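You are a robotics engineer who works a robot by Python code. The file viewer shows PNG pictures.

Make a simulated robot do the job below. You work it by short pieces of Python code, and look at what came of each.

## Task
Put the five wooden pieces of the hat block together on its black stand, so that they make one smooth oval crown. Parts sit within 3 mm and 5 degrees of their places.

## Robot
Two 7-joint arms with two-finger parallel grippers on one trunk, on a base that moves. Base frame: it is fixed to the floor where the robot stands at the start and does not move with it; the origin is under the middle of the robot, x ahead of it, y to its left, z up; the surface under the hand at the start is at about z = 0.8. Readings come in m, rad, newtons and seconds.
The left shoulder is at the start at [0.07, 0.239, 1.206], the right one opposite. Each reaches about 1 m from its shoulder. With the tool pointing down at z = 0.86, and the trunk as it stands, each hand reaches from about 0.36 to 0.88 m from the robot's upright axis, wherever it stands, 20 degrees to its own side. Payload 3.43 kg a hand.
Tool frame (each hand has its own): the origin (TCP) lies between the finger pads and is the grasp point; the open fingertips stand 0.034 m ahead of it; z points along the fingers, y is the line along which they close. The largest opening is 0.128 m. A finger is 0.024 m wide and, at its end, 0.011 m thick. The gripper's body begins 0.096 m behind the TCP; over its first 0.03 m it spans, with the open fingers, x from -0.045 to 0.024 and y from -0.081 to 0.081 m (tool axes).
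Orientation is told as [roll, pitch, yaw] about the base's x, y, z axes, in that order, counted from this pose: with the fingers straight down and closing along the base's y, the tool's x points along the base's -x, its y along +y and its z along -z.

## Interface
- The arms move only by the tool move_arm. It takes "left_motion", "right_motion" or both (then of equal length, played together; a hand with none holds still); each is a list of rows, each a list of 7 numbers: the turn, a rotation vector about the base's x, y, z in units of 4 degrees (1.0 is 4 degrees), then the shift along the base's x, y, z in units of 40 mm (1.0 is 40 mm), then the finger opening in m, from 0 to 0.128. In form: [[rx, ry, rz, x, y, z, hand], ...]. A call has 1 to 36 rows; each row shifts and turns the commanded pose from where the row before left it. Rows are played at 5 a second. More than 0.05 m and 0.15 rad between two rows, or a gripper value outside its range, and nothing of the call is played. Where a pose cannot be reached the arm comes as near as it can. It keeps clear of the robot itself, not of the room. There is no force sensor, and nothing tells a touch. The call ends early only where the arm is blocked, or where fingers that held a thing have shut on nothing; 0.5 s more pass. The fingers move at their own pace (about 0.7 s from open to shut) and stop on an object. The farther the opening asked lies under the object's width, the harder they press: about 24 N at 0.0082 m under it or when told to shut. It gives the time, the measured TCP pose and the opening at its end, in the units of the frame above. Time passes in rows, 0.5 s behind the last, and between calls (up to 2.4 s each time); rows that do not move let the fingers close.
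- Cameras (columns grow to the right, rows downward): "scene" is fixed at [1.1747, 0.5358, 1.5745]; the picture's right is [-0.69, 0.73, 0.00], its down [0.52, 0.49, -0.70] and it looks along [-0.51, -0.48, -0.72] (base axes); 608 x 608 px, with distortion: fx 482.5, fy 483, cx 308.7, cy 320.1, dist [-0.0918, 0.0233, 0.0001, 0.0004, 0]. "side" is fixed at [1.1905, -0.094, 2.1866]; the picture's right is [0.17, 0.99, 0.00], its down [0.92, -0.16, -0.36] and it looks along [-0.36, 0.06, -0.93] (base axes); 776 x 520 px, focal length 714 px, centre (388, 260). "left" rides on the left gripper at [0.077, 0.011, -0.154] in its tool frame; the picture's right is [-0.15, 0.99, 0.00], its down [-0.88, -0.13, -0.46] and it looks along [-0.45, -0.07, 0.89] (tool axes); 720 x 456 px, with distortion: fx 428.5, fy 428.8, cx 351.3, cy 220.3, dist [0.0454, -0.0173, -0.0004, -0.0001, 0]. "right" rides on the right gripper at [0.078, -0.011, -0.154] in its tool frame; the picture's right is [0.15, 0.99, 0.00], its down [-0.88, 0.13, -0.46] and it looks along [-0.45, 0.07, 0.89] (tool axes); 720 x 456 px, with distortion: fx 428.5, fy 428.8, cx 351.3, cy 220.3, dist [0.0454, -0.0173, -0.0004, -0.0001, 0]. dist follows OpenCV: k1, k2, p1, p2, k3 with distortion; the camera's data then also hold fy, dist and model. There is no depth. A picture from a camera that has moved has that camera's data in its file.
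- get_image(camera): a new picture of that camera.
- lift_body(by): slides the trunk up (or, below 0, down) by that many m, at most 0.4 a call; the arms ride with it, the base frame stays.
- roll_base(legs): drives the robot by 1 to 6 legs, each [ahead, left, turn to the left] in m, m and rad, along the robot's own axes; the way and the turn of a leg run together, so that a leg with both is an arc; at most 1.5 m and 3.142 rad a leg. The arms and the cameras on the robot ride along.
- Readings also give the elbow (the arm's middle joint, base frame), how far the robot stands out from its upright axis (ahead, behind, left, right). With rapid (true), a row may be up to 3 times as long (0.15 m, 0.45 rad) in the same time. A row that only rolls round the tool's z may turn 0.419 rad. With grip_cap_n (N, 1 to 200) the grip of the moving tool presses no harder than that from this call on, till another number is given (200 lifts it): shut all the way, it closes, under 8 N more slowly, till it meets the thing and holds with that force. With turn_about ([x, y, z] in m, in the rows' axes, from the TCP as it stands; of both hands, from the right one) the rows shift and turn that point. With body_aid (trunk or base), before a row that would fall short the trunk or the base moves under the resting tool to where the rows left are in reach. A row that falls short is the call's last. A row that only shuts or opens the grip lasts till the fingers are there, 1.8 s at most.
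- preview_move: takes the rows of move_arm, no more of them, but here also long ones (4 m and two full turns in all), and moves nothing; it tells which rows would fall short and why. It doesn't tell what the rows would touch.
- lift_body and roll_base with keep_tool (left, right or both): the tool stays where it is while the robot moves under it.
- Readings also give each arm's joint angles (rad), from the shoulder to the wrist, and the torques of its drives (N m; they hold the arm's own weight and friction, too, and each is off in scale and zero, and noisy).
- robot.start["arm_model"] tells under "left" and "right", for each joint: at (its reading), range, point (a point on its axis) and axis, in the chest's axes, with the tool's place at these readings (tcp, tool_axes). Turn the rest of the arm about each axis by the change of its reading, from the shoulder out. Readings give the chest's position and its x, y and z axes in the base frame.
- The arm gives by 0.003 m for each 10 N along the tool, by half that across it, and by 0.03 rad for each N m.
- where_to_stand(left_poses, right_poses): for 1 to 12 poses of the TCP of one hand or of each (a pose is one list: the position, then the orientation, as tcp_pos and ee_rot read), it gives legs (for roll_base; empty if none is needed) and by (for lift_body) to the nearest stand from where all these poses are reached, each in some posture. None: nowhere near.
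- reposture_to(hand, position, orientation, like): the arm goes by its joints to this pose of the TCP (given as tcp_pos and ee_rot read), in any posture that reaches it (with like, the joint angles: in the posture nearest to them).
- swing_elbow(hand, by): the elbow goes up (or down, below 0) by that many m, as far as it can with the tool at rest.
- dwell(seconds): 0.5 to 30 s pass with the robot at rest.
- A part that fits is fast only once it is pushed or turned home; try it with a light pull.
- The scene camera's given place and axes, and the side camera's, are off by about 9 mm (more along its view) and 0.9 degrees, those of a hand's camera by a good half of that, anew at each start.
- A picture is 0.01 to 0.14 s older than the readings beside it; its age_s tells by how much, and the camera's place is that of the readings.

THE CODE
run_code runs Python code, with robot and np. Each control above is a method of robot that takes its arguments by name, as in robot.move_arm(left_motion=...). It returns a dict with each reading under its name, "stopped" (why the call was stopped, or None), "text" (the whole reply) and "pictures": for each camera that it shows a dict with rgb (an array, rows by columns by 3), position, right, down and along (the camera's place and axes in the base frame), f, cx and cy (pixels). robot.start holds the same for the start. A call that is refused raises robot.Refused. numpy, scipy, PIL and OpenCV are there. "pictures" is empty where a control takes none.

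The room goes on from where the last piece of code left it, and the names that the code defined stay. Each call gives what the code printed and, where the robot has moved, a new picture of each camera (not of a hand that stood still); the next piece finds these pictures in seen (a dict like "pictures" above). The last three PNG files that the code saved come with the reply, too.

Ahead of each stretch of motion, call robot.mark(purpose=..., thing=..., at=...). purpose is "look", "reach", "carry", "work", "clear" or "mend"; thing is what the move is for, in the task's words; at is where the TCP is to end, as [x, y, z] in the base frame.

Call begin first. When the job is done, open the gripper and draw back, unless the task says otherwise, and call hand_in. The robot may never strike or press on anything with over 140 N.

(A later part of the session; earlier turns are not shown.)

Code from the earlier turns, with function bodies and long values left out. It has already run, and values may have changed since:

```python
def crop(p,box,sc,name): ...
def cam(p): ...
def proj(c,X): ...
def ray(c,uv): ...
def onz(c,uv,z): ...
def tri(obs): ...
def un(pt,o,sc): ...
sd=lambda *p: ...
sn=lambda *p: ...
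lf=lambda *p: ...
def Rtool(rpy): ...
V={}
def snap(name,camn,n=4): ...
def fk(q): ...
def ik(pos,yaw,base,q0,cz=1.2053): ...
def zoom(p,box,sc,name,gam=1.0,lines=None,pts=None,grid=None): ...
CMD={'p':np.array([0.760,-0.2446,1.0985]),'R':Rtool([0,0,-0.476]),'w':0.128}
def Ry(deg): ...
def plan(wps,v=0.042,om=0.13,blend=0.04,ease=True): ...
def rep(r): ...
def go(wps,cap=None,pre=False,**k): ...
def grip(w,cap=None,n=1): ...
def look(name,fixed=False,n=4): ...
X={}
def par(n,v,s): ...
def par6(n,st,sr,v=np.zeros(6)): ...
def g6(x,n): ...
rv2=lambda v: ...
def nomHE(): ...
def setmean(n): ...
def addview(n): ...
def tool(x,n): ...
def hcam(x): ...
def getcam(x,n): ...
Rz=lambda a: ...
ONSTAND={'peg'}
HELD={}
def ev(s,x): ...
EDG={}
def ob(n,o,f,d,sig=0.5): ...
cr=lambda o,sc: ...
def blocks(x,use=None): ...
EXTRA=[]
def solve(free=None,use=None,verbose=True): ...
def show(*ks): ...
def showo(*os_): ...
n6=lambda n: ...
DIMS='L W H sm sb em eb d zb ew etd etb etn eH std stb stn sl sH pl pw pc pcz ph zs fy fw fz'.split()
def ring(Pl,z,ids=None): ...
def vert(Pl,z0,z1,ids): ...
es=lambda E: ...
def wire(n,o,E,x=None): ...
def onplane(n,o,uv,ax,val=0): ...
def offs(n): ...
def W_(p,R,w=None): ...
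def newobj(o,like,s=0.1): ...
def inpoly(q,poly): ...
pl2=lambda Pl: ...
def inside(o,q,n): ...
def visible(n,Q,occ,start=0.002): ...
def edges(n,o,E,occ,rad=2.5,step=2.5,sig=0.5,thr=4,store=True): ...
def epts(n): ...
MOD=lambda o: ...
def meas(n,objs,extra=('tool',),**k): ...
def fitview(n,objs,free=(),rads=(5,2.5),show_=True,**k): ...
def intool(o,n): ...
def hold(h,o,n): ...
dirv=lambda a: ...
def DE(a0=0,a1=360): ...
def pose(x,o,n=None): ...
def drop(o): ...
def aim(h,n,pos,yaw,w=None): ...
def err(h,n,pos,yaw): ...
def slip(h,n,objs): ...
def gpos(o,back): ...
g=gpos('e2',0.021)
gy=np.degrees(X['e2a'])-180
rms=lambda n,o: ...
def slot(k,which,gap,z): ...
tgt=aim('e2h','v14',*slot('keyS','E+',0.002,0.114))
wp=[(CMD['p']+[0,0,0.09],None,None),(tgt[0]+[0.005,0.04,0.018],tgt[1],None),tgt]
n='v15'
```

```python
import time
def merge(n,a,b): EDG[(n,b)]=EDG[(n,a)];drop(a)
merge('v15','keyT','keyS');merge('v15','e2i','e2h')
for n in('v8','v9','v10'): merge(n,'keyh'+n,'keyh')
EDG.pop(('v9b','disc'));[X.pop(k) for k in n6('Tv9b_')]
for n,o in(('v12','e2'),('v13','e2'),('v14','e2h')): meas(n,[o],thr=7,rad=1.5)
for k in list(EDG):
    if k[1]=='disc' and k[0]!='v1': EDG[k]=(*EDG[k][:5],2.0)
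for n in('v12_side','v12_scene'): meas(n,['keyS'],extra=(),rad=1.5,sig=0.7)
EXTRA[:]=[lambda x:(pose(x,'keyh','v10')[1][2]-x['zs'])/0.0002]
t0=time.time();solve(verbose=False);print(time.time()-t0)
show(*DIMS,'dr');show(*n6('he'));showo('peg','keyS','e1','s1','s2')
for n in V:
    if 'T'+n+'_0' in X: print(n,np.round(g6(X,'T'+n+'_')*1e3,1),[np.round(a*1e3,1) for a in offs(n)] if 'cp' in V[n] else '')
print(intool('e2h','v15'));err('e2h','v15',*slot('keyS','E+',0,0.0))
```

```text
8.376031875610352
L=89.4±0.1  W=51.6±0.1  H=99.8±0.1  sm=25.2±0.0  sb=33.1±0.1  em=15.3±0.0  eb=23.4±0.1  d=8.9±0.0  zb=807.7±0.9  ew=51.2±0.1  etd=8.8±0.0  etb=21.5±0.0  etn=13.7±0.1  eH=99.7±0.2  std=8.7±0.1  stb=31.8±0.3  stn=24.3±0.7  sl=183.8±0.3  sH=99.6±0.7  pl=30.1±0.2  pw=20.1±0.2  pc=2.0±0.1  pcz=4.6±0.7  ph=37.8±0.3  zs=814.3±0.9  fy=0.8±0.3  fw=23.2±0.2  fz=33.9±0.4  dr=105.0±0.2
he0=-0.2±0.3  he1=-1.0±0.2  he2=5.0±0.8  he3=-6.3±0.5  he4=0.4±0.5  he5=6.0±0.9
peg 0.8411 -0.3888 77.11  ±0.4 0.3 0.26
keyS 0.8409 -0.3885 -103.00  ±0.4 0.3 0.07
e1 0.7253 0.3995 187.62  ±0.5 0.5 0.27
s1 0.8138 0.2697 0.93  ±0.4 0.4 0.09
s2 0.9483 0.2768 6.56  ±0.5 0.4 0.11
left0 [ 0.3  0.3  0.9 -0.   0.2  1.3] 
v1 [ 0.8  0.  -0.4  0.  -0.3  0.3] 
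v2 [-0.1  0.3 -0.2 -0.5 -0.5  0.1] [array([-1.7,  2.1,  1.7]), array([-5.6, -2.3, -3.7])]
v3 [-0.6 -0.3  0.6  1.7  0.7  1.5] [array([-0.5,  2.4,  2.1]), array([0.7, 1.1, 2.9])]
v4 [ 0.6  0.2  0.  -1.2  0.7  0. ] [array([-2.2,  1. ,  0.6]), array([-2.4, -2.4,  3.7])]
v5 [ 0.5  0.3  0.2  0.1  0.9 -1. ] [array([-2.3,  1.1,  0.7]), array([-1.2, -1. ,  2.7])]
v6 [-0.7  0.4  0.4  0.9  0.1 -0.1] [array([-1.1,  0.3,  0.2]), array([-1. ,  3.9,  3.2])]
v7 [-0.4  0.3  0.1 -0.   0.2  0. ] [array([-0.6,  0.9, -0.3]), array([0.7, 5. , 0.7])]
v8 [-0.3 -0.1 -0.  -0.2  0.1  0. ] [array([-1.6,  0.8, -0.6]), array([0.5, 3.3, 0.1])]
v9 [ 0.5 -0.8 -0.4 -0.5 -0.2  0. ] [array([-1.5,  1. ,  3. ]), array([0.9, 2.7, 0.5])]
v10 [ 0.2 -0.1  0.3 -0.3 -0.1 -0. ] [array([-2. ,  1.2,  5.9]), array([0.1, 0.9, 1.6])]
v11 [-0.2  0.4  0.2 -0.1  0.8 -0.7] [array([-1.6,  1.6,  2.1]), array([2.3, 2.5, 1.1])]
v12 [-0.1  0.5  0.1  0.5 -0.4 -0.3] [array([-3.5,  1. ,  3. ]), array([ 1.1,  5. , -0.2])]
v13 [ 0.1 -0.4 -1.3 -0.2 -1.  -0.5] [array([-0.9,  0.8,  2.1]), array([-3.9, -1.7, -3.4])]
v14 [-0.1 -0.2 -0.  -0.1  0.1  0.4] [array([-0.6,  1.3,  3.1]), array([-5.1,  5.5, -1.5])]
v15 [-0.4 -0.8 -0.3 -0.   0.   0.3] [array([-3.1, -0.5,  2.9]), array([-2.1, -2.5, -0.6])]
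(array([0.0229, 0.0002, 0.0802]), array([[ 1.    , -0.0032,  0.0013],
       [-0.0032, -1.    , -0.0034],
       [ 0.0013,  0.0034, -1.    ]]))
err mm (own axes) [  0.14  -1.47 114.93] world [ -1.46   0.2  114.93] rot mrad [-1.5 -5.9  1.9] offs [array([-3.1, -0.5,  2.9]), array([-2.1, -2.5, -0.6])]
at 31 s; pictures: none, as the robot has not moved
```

```python
def check(n,h,which,k='keyS',others=(),box=(260,0,440,220),sc=4):
    """fit held piece and key in a new picture"""
    look(n);addview(n);hold(h+n,h,n);newobj(k+n,k,0.003);ONSTAND.add(k+n)
    fitview(n,[h+n,k+n],free=n6(h+n+'_')+[k+n+c for c in 'xya'],thr=6,extra=('tool',)+tuple(others),rads=(4,2))
    d=intool(h+n,n)[0]-intool(h,n)[0];print('slip mm',np.round(d*1e3,2),'mrad',np.round(g6(X,h+n+'_')[3:]*1e3,1),'key moved',np.round([(X[k+n+c]-X[k+c])*1e3 for c in 'xya'],1))
    err(h+n,n,*slot(k+n,which,0,0));zoom(V[n],box,sc,'a.png',0.7,pts=epts(n));return d
OFF=list(offs('v15'))
go([aim('e2h','v15',*slot('keyS','E+',0.0014,0.103))],v=0.008)
check('v16','e2h','E+');
```

```text
t 31.9 stopped None tcp [0.8575, -0.3197, 0.9965] rot [-0.004, -0.001, 1.343] w 0.051 
  dp mm [-2.1  0.9  1.9] dr mrad [-0.  -3.6  1.7] 
  q [1.552, 0.67, -1.471, 1.641, 1.555, -1.658, 2.789] tau [29.46, 0.05, 11.0, 1.27, -0.02, 0.07, 0.07] chest [0.1842, -0.2212, 1.2101]
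cost 88.7 378 v16/e2hv16/ed:0.30 v16/keySv16/ed:0.23
slip mm [ 0.02 -0.03 -0.05] mrad [ 0.4  0.  -0.8] key moved [ 0.1 -0.1  2.5]
err mm (own axes) [ -3.89   0.41 102.36] world [  1.26   3.7  102.36] rot mrad [ 2.3 -0.6  0.4] offs [array([-2.3,  1.6,  2.2]), array([ 0.3, -2.7,  1.6])]
at 32 s; pictures: scene, left, side, a.png
```

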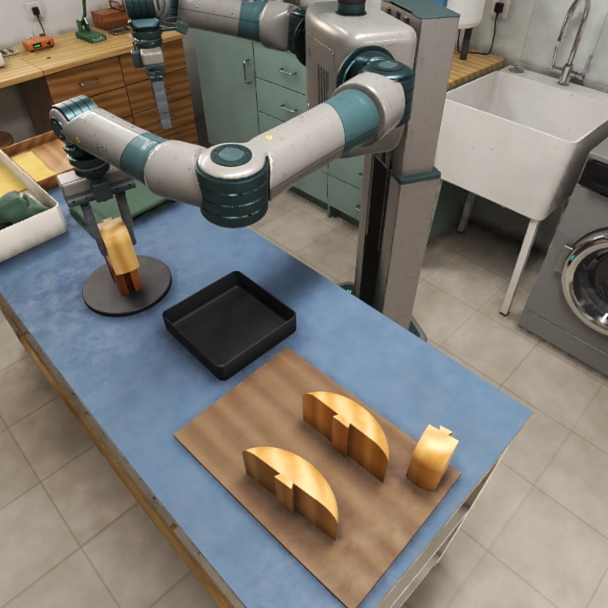

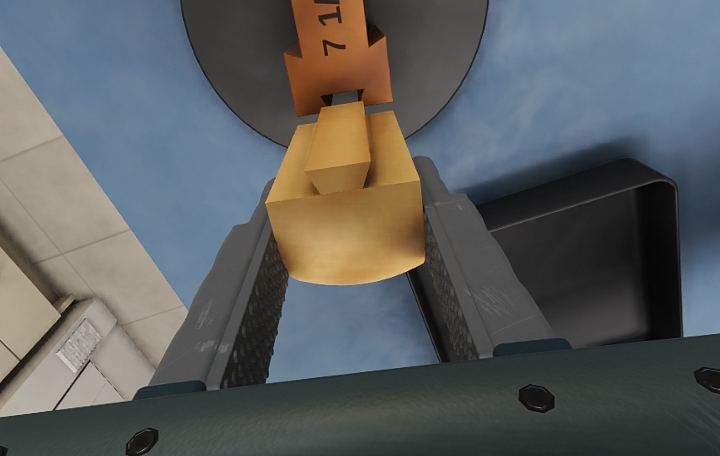

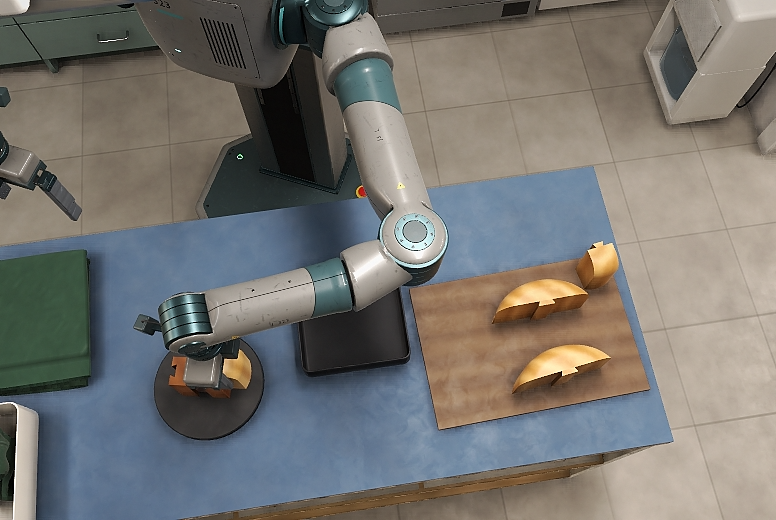

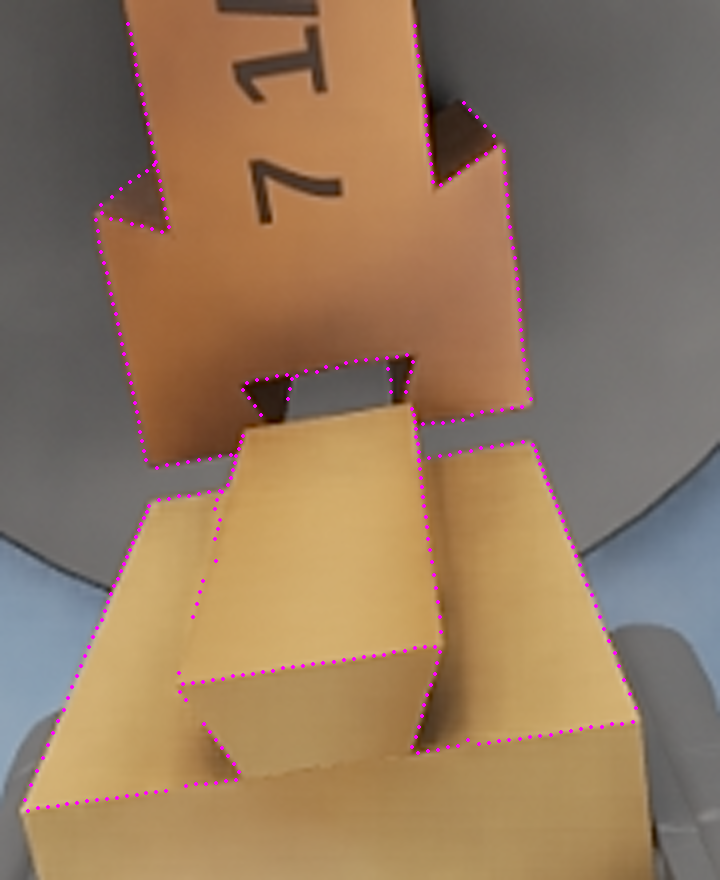

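```python
def nudge(which,a,b,z,rot=(0,0,0),k='keyS',**kw):
    d=Rz(slot(k,which,0,0)[1])@np.array([a,b,z])*1e-3;return go([(CMD['p']+d,rv2(np.array(rot)*1e-3)@CMD['R'],None)],**{'v':0.006,**kw})
nudge('E+',1.8,-0.2,-0.5)
check('v17','e2h','E+');
```

```text
t 32.8 stopped None tcp [0.8574, -0.3214, 0.9958] rot [-0.004, -0.001, 1.343] w 0.051 
  dp mm [-1.6  1.   1.7] dr mrad [-0.  -3.6  1.7] 
  q [1.55, 0.665, -1.471, 1.639, 1.555, -1.658, 2.791] tau [30.53, 0.02, 11.16, 1.17, 0.09, -0.04, 0.08] chest [0.1841, -0.2212, 1.2101]
cost 87.6 375 v17/e2hv17/ed:0.32 v17/keySv17/ed:0.20
slip mm [ 0.01 -0.03 -0.05] mrad [ 0.3 -0.  -1. ] key moved [-0.1 -0.2  1.2]
err mm (own axes) [ -2.18   0.63 101.77] world [  1.11   1.98 101.77] rot mrad [ 2.9 -0.5  1.5] offs [array([-2. ,  1.4,  2.1]), array([ 0.8, -2.7,  1.1])]
at 33 s; pictures: scene, side, a.png
```

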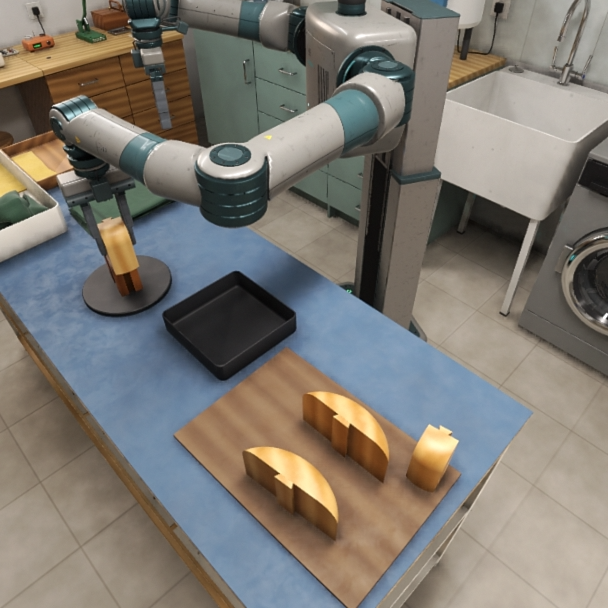

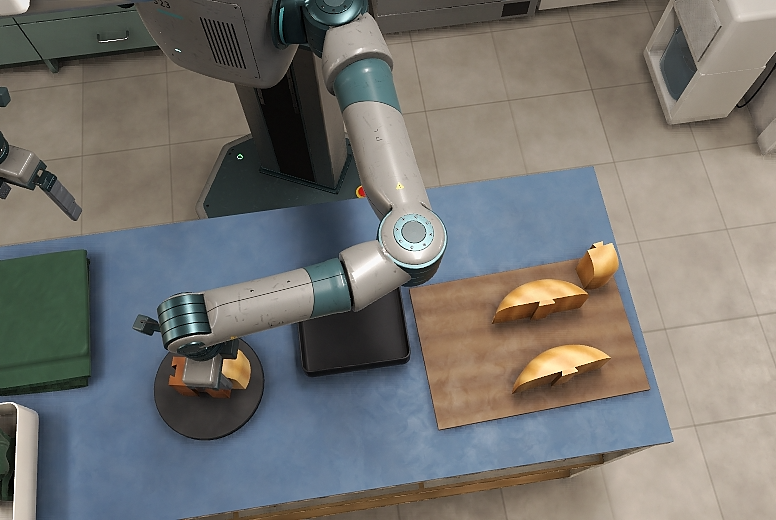

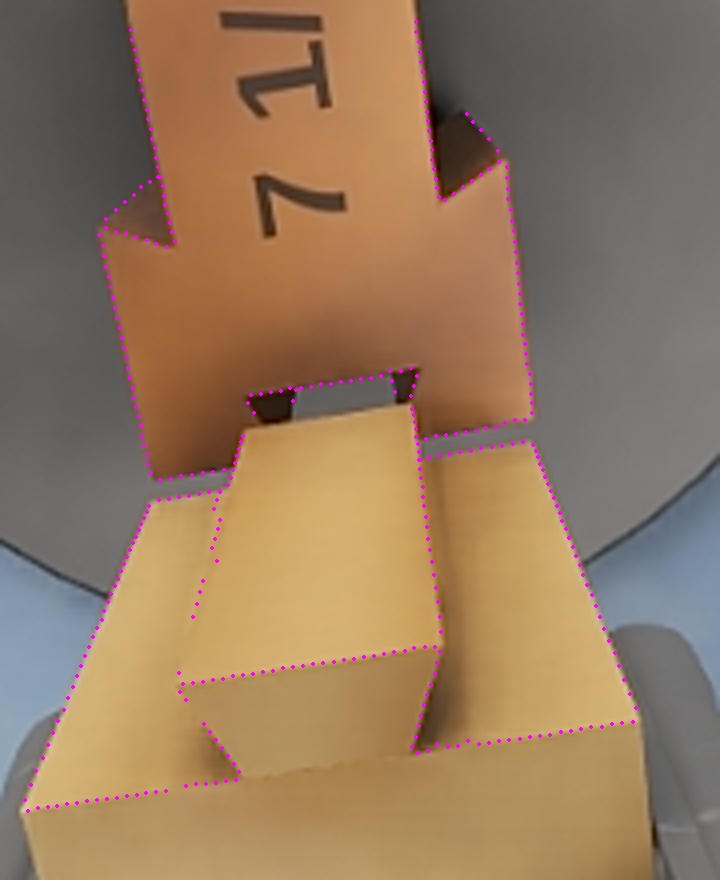

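```python
def enter(which,a,b,z,k='keyS',z0=-0.5):
    d=Rz(slot(k,which,0,0)[1])@np.array([a,b,0])*1e-3;m=int(np.ceil(abs(z-z0)/4.5))
    rows=[[0,0,0,d[0]/0.04,d[1]/0.04,z0/40,CMD['w']]]+[[0,0,0,0,0,(z-z0)/m/40,CMD['w']]]*m
    r=robot.move_arm(left_motion=[[float(a) for a in r_] for r_ in rows]);CMD['p']=CMD['p']+d+[0,0,z*1e-3];rep(r);return r
enter('E+',0.9,-0.6,-13)
check('v18','e2h','E+');
```

```text
t 33.9 stopped None tcp [0.8577, -0.3231, 0.981] rot [-0.004, -0.001, 1.343] w 0.051 
  dp mm [-0.5 -0.  -0.1] dr mrad [-0.  -3.6  1.7] 
  q [1.527, 0.665, -1.477, 1.642, 1.536, -1.639, 2.793] tau [29.41, 0.16, 10.84, 0.84, 0.05, 0.06, -0.02] chest [0.1842, -0.2212, 1.2101]
cost 361.0 347 v18/e2hv18/ed:0.41 v18/keySv18/ed:0.75
slip mm [0.09 0.02 0.2 ] mrad [-0.2  1.7 -0.3] key moved [ 1.4  0.4 -0.3]
err mm (own axes) [-0.35 -0.26 85.56] world [-0.17  0.4  85.56] rot mrad [ 2.4 -0.5  2.8] offs [array([-0.9,  1.1, -0.8]), array([ 1.9, -3.6,  1.7])]
at 34 s; pictures: scene, left, side, a.png
```

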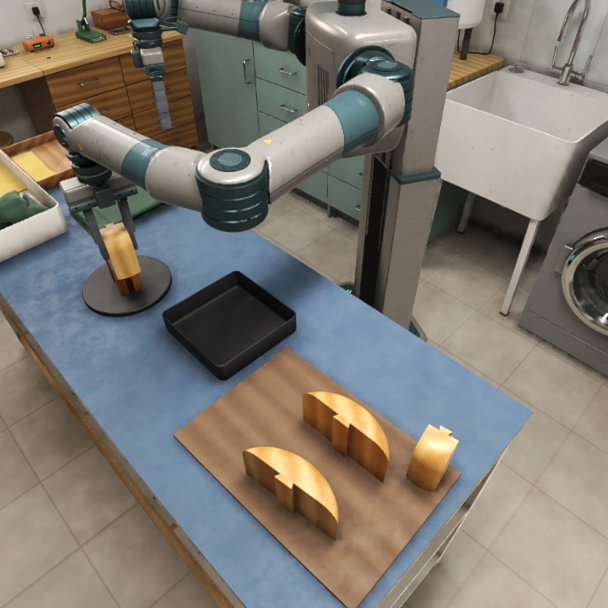

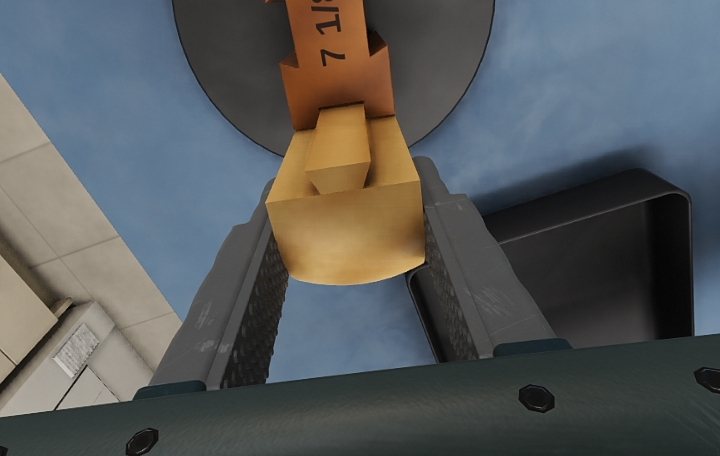

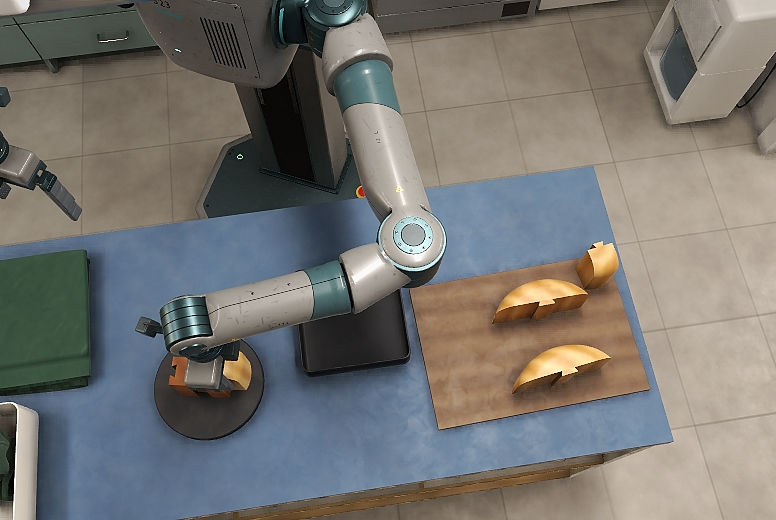

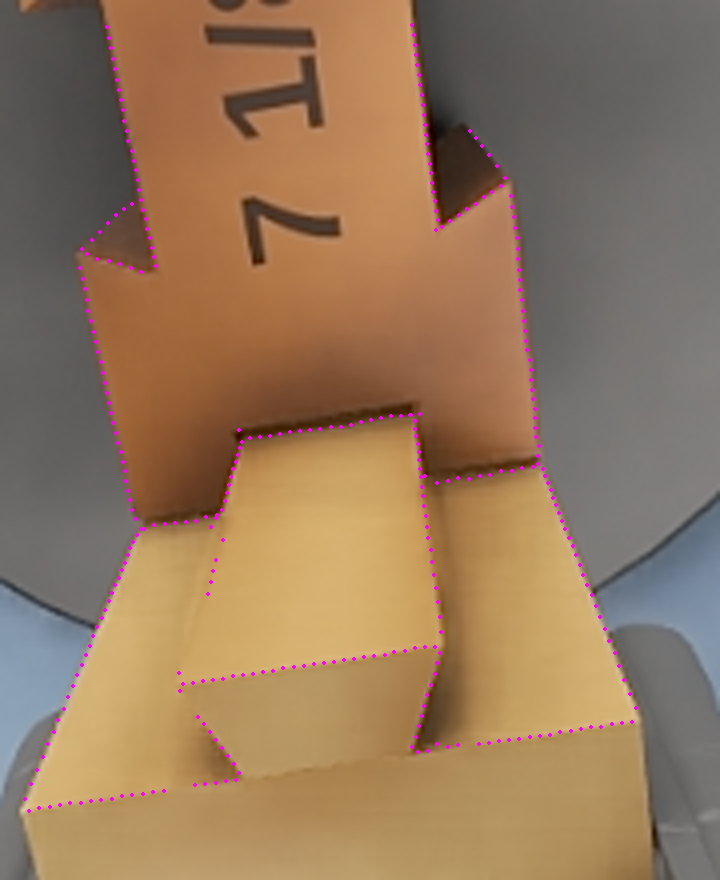

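```python
nudge('E+',0,0,-89.5,v=0.016)
check('v19','e2h','E+',box=(230,0,470,300),sc=3.4);
```

```text
t 35.8 stopped None tcp [0.8576, -0.3215, 0.895] rot [-0.003, 0.002, 1.343] w 0.051 
  dp mm [-0.6  1.6  3.4] dr mrad [-2.7 -1.9  1.7] 
  q [1.412, 0.661, -1.532, 1.62, 1.438, -1.513, 2.779] tau [26.2, 1.88, 9.18, 1.3, -0.18, 0.19, 0.0] chest [0.1836, -0.221, 1.2101]
cost 98.7 400 v19/e2hv19/ed:0.19 v19/keySv19/ed:0.27
slip mm [-0.21  0.6   0.27] mrad [-5.9 -1.2 -2.8] key moved [ 1.4 -0.   0.6]
err mm (own axes) [-1.47 -0.63  0.42] world [-0.28  1.57  0.42] rot mrad [1.9 4.9 4.3] offs [array([-0.5,  1.8,  3.5]), array([-2.8, -3.1,  1.5])]
at 36 s; pictures: scene, left, side, a.png
```

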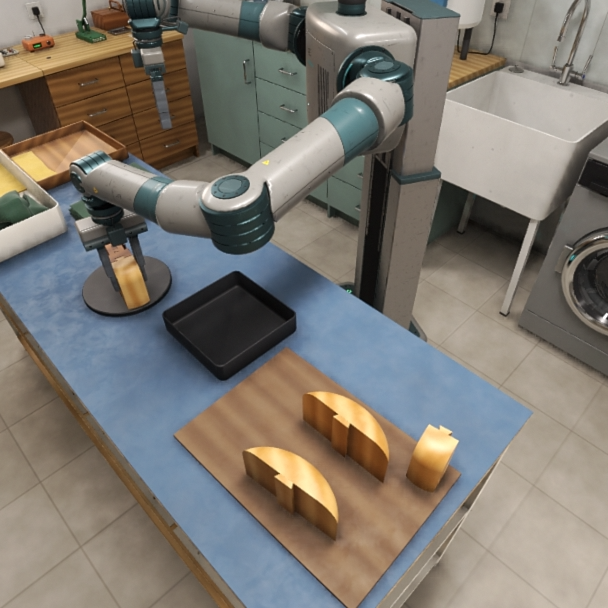

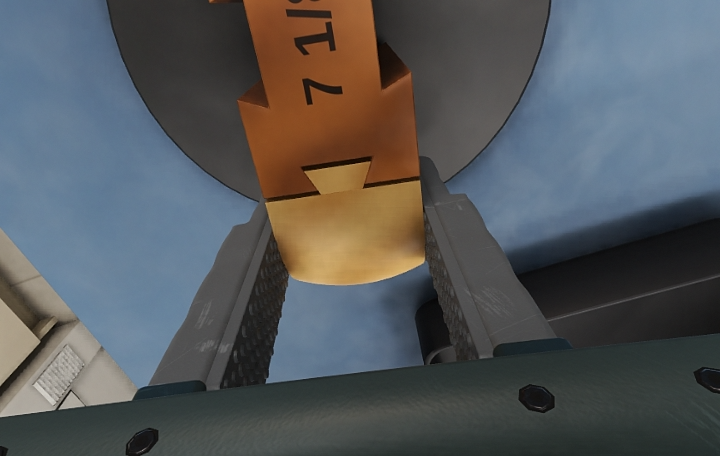

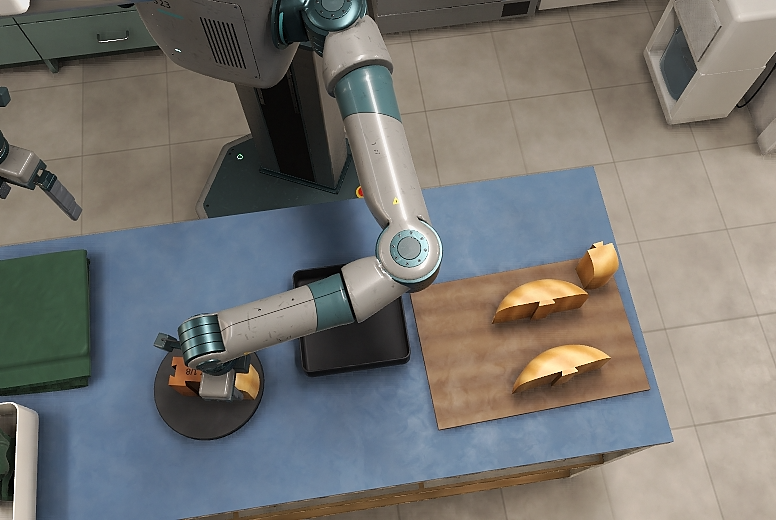

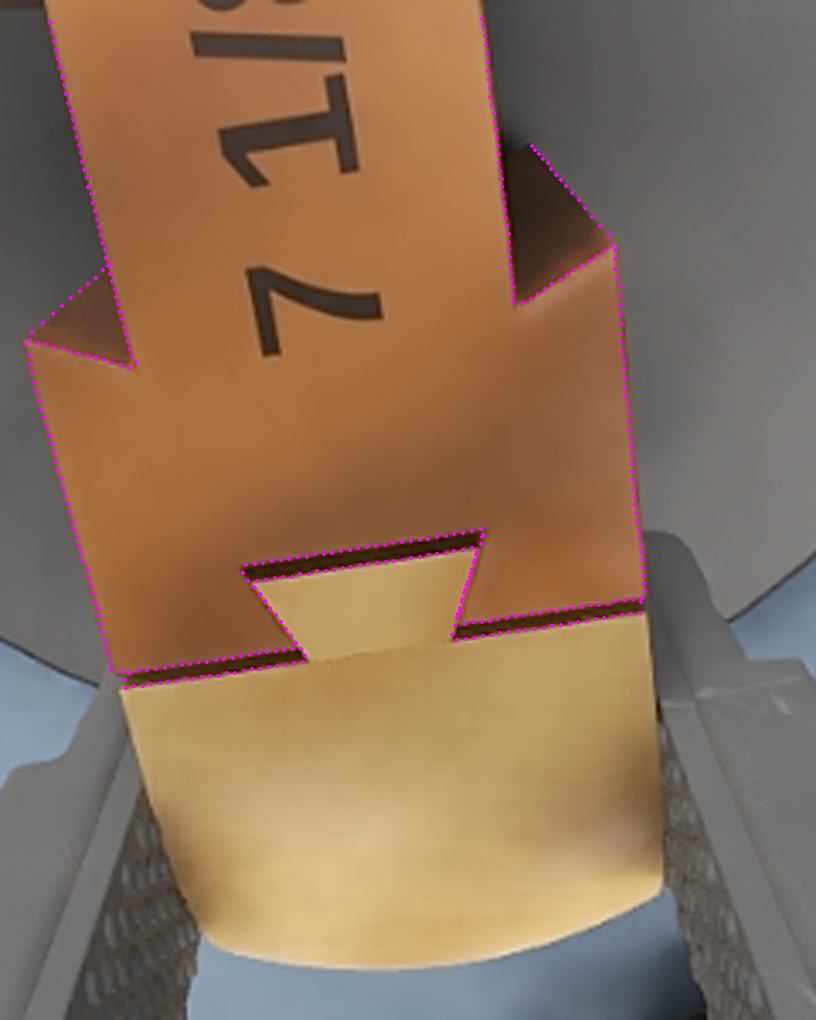

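```python
robot.mark(purpose='clear',thing='first end piece of the hat block',at=[0.858,-0.322,0.99])
grip(0.072);look('v20');addview('v20')
OFF=[np.array([-0.0016,0.001,0.0015]),np.zeros(3)]
g=gpos('e1',0.021);gy=np.degrees(X['e1a'])-180
robot.mark(purpose='reach',thing='second end piece of the hat block',at=[*map(float,g),0.887])
go([(CMD['p']+[0,0,0.115],None,None),W_((*g,0.972),Ry(gy),0.085)],blend=0.04,v=0.046)
n='v21';look(n,True);addview(n);newobj('e1b','e1')
fitview(n,['e1b','s1','s2'],free=['e1bx','e1by','e1ba'],thr=6);showo('e1','e1b');print(offs(n));show(*n6('Tv21_'))
zoom(V[n],(0,0,720,400),1.7,'a.png',0.7,pts=epts(n));
```

```text
t 36.4 stopped None tcp [0.8564, -0.3207, 0.8914] rot [-0.001, 0.002, 1.343] w 0.0721 
  dp mm [-1.8  2.4 -0.2] dr mrad [-2.3  0.   1.7] 
  q [1.41, 0.661, -1.532, 1.618, 1.436, -1.511, 2.777] tau [29.47, 2.43, 10.24, 1.87, -0.01, 0.13, 0.06] chest [0.1843, -0.2212, 1.2099]
t 41.6 stopped None tcp [0.7438, 0.4004, 0.9711] rot [-0.002, 0.004, 0.134] w 0.0839 
  dp mm [-3.9 -0.9  0.6] dr mrad [-2.5  3.7  1.1] 
  q [1.482, 2.004, -1.539, 1.583, 1.611, -1.52, 0.19] tau [-2.44, 2.65, 10.6, 0.73, 0.02, -0.05, 0.04] chest [0.183, -0.2197, 1.2104]
cost 20.5 181 v21/e1b/ed:0.16 v21/s1/ed:0.15 v21/s2/ed:0.21
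e1 0.7253 0.3995 187.62  ±0.5 0.5 0.27
e1b 0.7251 0.3996 187.91  ±0.2 0.2 0.13
(array([-0.0032, -0.0009,  0.0005]), array([-0.0047,  0.0016,  0.0009]))
Tv21_0=0.7±0.2  Tv21_1=0.1±0.2  Tv21_2=0.1±0.2  Tv21_3=-0.1±0.8  Tv21_4=-0.8±0.7  Tv21_5=0.1±0.8
at 42 s; pictures: scene, left, side, a.png
```

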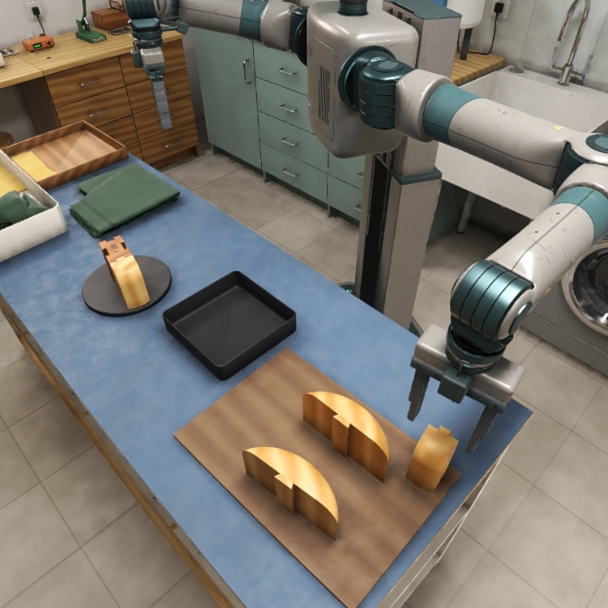

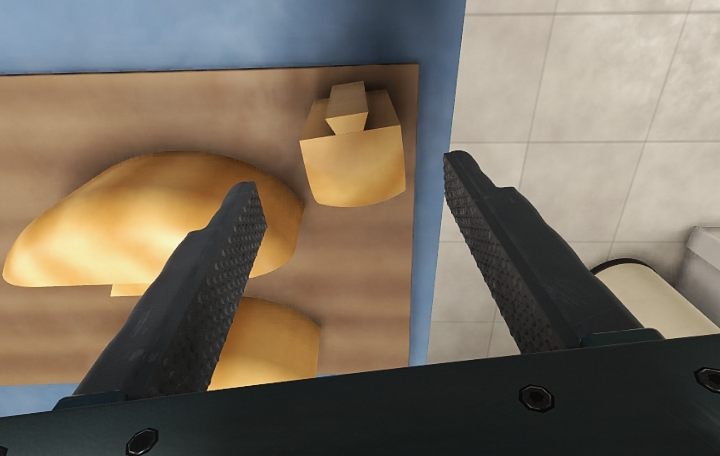

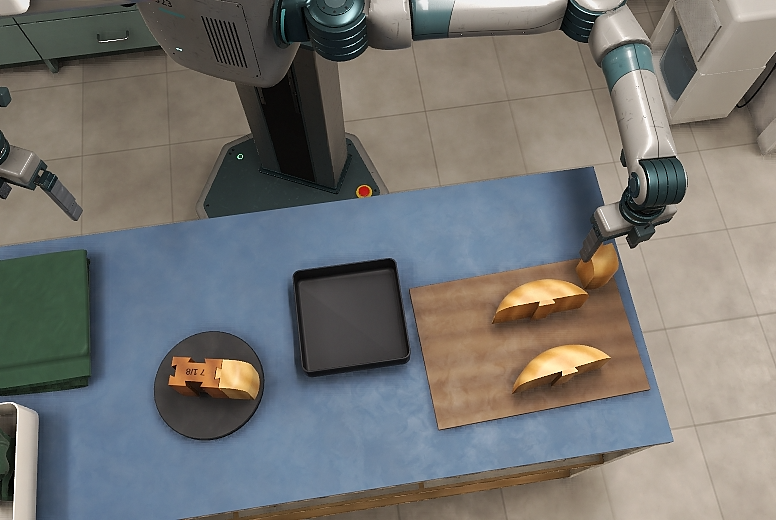

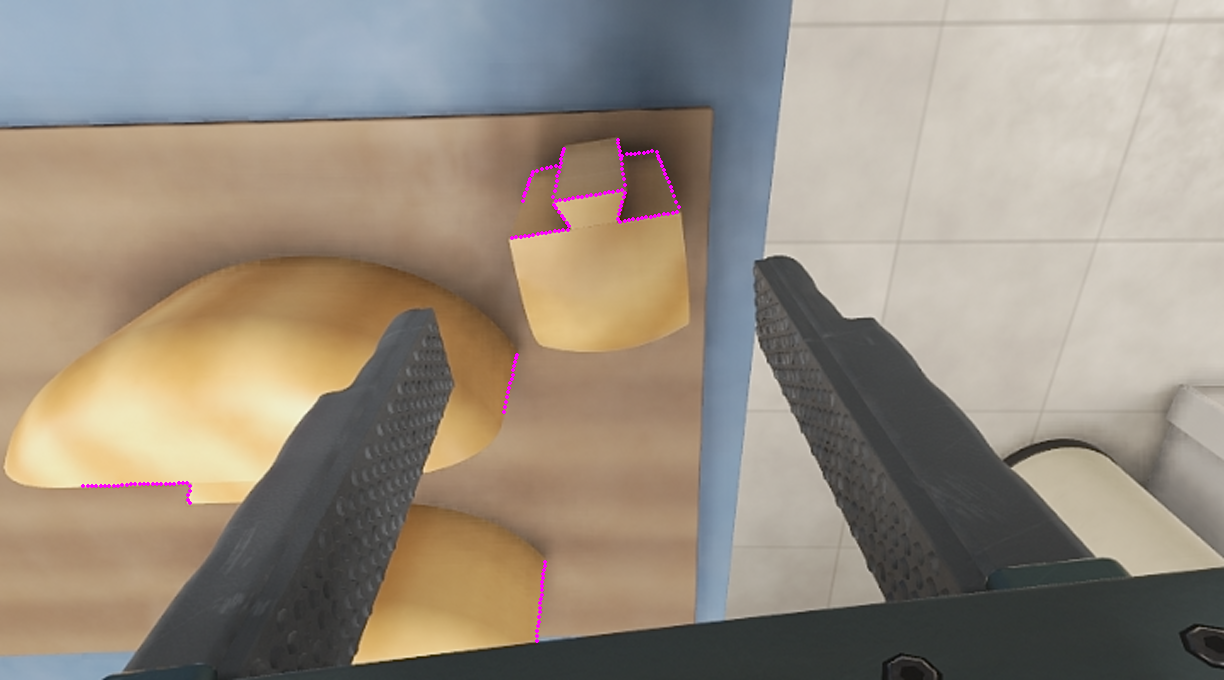

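```python
for c_ in 'xya': X['e1'+c_]=X['e1b'+c_]
merge('v21','e1b','e1');g=gpos('e1',0.021);gy=np.degrees(X['e1a'])-180
OFF=[np.array([-0.0018,0.0006,0.0012]),np.array([-0.001,0.0005,0.0])]
go([W_((*g,0.888),Ry(gy),0.072)],v=0.03)
n='v22';look(n);addview(n);fitview(n,['e1','s1'],thr=6);print(offs(n),intool('e1',n),len(EDG[(n,'e1')][1]));show(*n6('T'+n+'_'))
if rms(n,'e1')<0.8 and abs(intool('e1',n)[0][1])<0.002 and len(EDG[(n,'e1')][1])>120:
    grip(0.0);n='v23';look(n);addview(n);hold('e1h','e1','v22')
    fitview(n,['e1h','s1'],free=n6('e1h_'),thr=6);print(intool('e1h',n))
    zoom(V[n],(250,80,460,320),3,'a.png',0.7,pts=epts(n))
```

```text
t 43.1 stopped None tcp [0.7449, 0.4015, 0.8881] rot [0.0, 0.004, 0.14] w 0.073 
  dp mm [-2.8 -0.3  1.3] dr mrad [-1.6  4.5  1.9] 
  q [1.508, 1.97, -1.784, 1.552, 1.6, -1.3, 0.192] tau [-1.92, 1.64, 10.15, 0.17, 0.14, -0.03, 0.01] chest [0.1834, -0.2185, 1.2125]
cost 140.8 255 v22/e1/ed:0.26 v22/s1/ed:0.86
(array([-0.0027,  0.0001,  0.0007]), array([-0.0027,  0.0007,  0.0018])) (array([0.02  , 0.0005, 0.0798]), array([[ 1.    ,  0.0018,  0.0004],
       [ 0.0018, -1.    , -0.0016],
       [ 0.0004,  0.0016, -1.    ]])) 216
Tv22_0=0.1±0.0  Tv22_1=-0.3±0.0  Tv22_2=-0.7±0.1  Tv22_3=-1.7±0.5  Tv22_4=-3.4±0.5  Tv22_5=0.2±0.5
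t 44.1 stopped None tcp [0.7453, 0.4019, 0.888] rot [0.002, 0.006, 0.143] w 0.0513 
  dp mm [-2.4  0.1  1.2] dr mrad [0.1 6.7 4.9] 
  q [1.506, 1.967, -1.784, 1.546, 1.604, -1.302, 0.192] tau [-0.91, 1.42, 9.47, 0.37, 0.31, 0.2, -0.07] chest [0.1831, -0.2185, 1.2126]
cost 202.2 270 v23/e1h/ed:0.12 v23/s1/ed:1.20
(array([ 0.0205, -0.    ,  0.0788]), array([[ 1.    ,  0.0022,  0.0039],
       [ 0.0022, -1.    ,  0.0002],
       [ 0.0039, -0.0002, -1.    ]]))
at 44 s; pictures: scene, left, side, a.png
```

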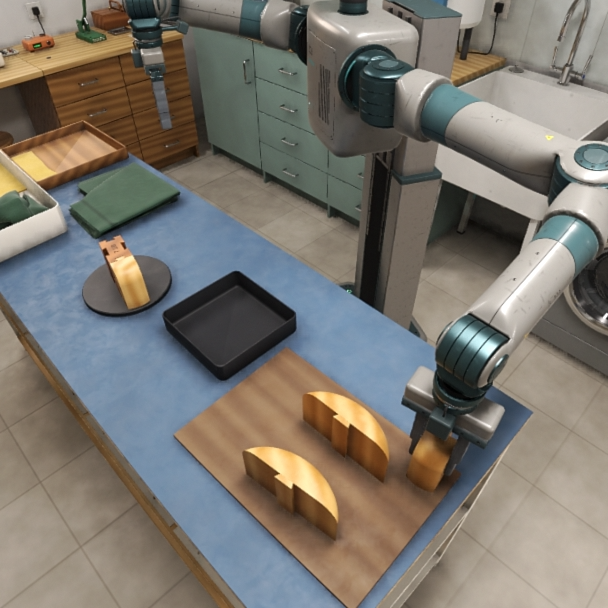

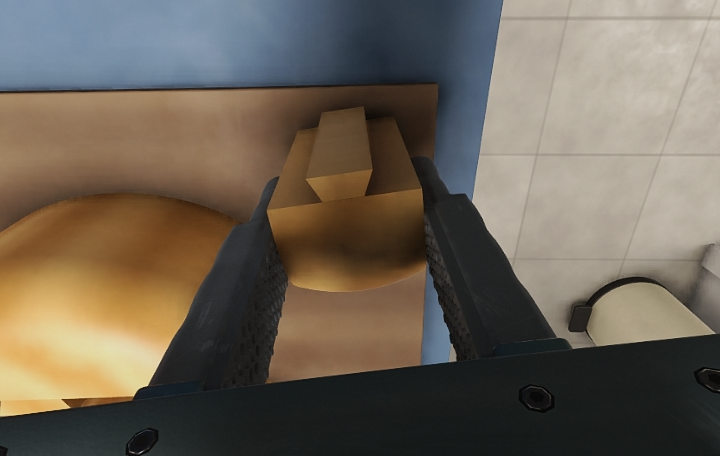

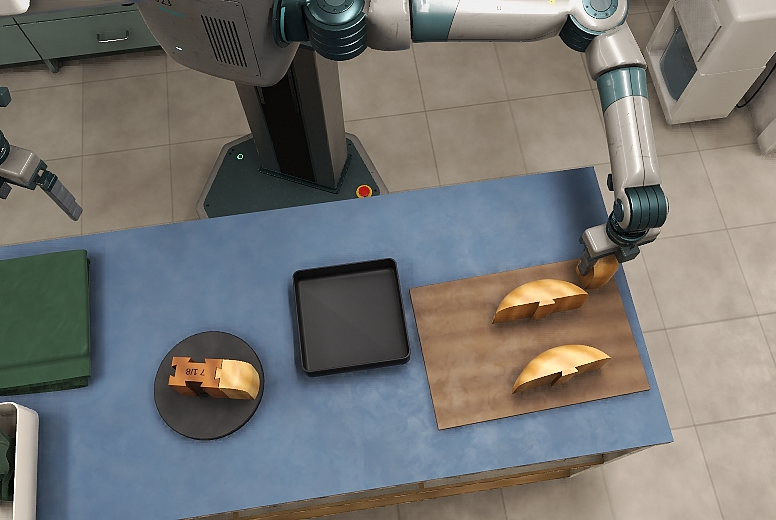

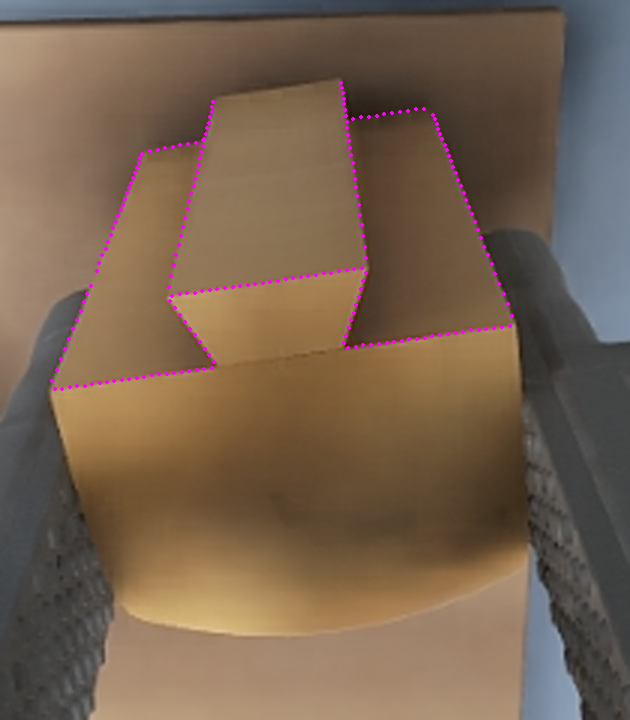

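```python
for k in [k for k in EDG if k[1]=='s1' and k[0] in('v22','v23')]: del EDG[k]
newobj('keyU','keyS');ONSTAND.add('keyU');X['keyUx']+=0.0008
OFF=[np.array([-0.0016,0.0009,0.001]),np.array([0,0.0005,0.001])]
tgt=aim('e1h','v23',*slot('keyU','E-',0.0014,0.106));print(tgt)
robot.mark(purpose='carry',thing='second end piece of the hat block',at=[float(tgt[0][0]),float(tgt[0][1]),0.894])
wp=[(CMD['p']+[0,0,0.14],None,None),(tgt[0]+[0,0,0.026],tgt[1],None),tgt]
go(wp,pre=True,v=0.045)
go(wp,blend=0.03,v=0.045)
check('v24','e1h','E-',k='keyU');
```

```text
(array([ 0.8283, -0.4546,  0.998 ]), array([[ 0.2238,  0.9746,  0.0016],
       [ 0.9746, -0.2238,  0.0038],
       [ 0.004 ,  0.0007, -1.    ]]), None)
24 every row is in reach
t 50.1 stopped None tcp [0.8249, -0.4514, 0.9997] rot [-0.006, 0.007, -1.794] w 0.0513 
  dp mm [-3.4  3.2  1.7] dr mrad [4.4 5.9 2.5] 
  q [1.524, 0.365, -1.396, 1.424, 1.503, -1.726, -0.265] tau [32.96, 0.74, 10.71, 1.45, 0.14, -0.08, -0.01] chest [0.1856, -0.2233, 1.206]
cost 57.8 364 v24/e1hv24/ed:0.23 v24/keyUv24/ed:0.22
slip mm [0.03 0.04 0.08] mrad [-0.5  1.1  0.8] key moved [ 0.1 -0.6 -1.7]
err mm (own axes) [  1.51   2.73 107.66] world [ -2.31   2.08 107.66] rot mrad [5.6 5.2 2.4] offs [array([-3.1,  3.4,  2.7]), array([4.6, 6.5, 2.5])]
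at 50 s; pictures: scene, left, side, a.png
```

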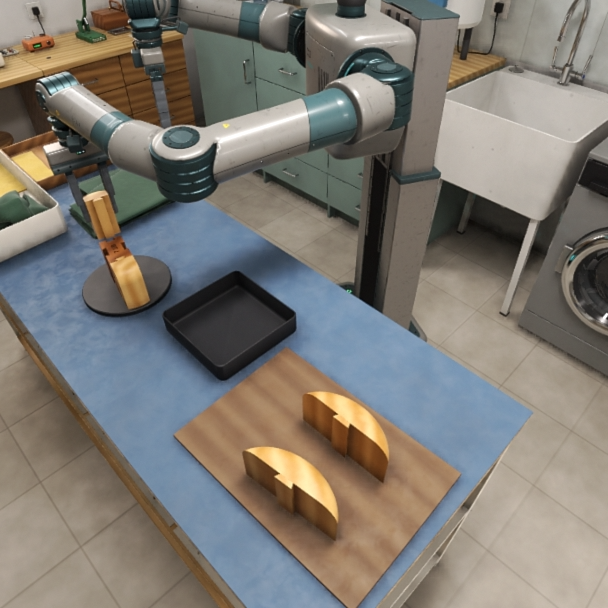

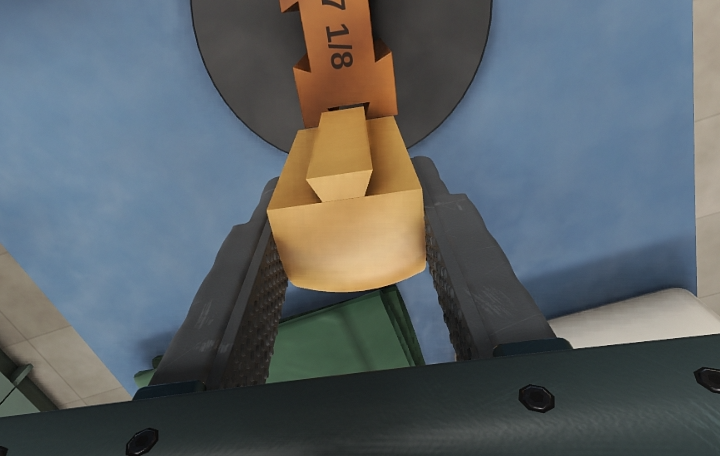

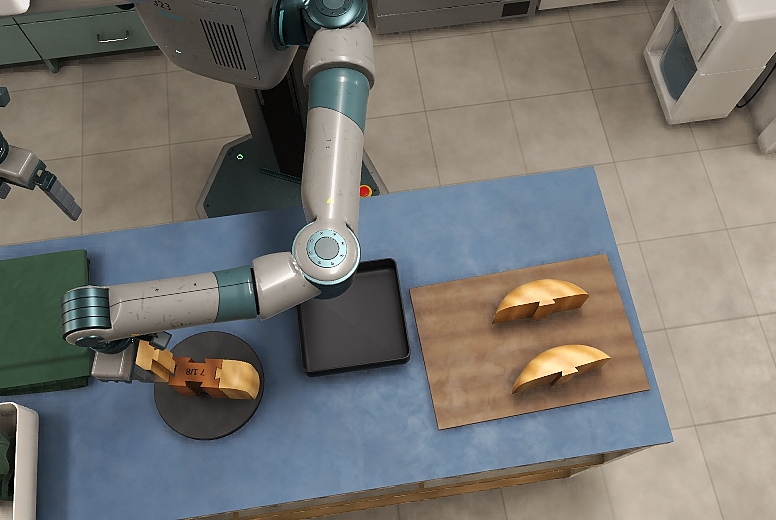

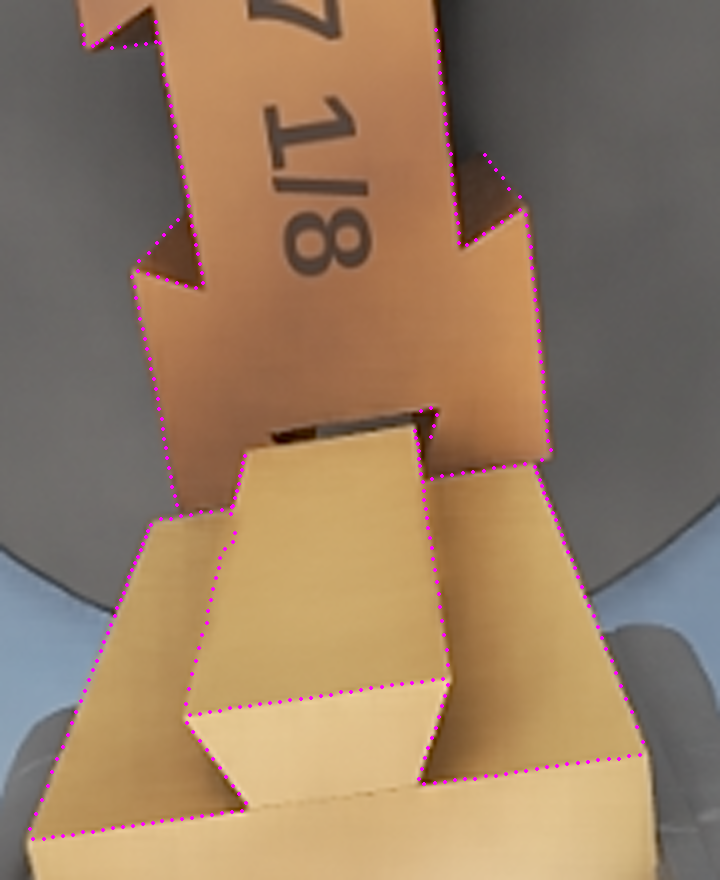

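```python
MEAN=[np.array([-0.0019,0.0011,0.0012]),np.array([0,0.001,0.001])]
def lineup(h,n,which,k,gap,z,f=0.8):
    global OFF
    OFF=[f*a+(1-f)*b for a,b in zip(offs(n),MEAN)]
    return go([aim(h+n,n,*slot(k+n,which,gap,z))],v=0.008)
lineup('e1h','v24','E-','keyU',0.0015,0.1028)
check('v25','e1h','E-',k='keyU');
```

```text
t 51.1 stopped None tcp [0.8264, -0.4552, 0.9945] rot [0.001, 0.005, -1.801] w 0.0513 
  dp mm [-3.2  2.   1. ] dr mrad [ 5.6  3.6 -2.4] 
  q [1.517, 0.358, -1.4, 1.414, 1.491, -1.716, -0.279] tau [32.82, -0.08, 10.29, 1.45, -0.05, 0.03, 0.0] chest [0.1856, -0.2235, 1.206]
cost 50.1 388 v25/e1hv25/ed:0.11 v25/keyUv25/ed:0.25
slip mm [ 0.04  0.02 -0.03] mrad [-0.3  0.8  0.4] key moved [-0.3 -0.4 -0.3]
err mm (own axes) [ -2.16  -0.55 102.94] world [  0.05  -2.23 102.94] rot mrad [ 1.9 -0.9 -7.1] offs [array([-3.1,  2.2,  2.4]), array([ 5.9,  4.1, -3.8])]
at 51 s; pictures: scene, left, side, a.png
```

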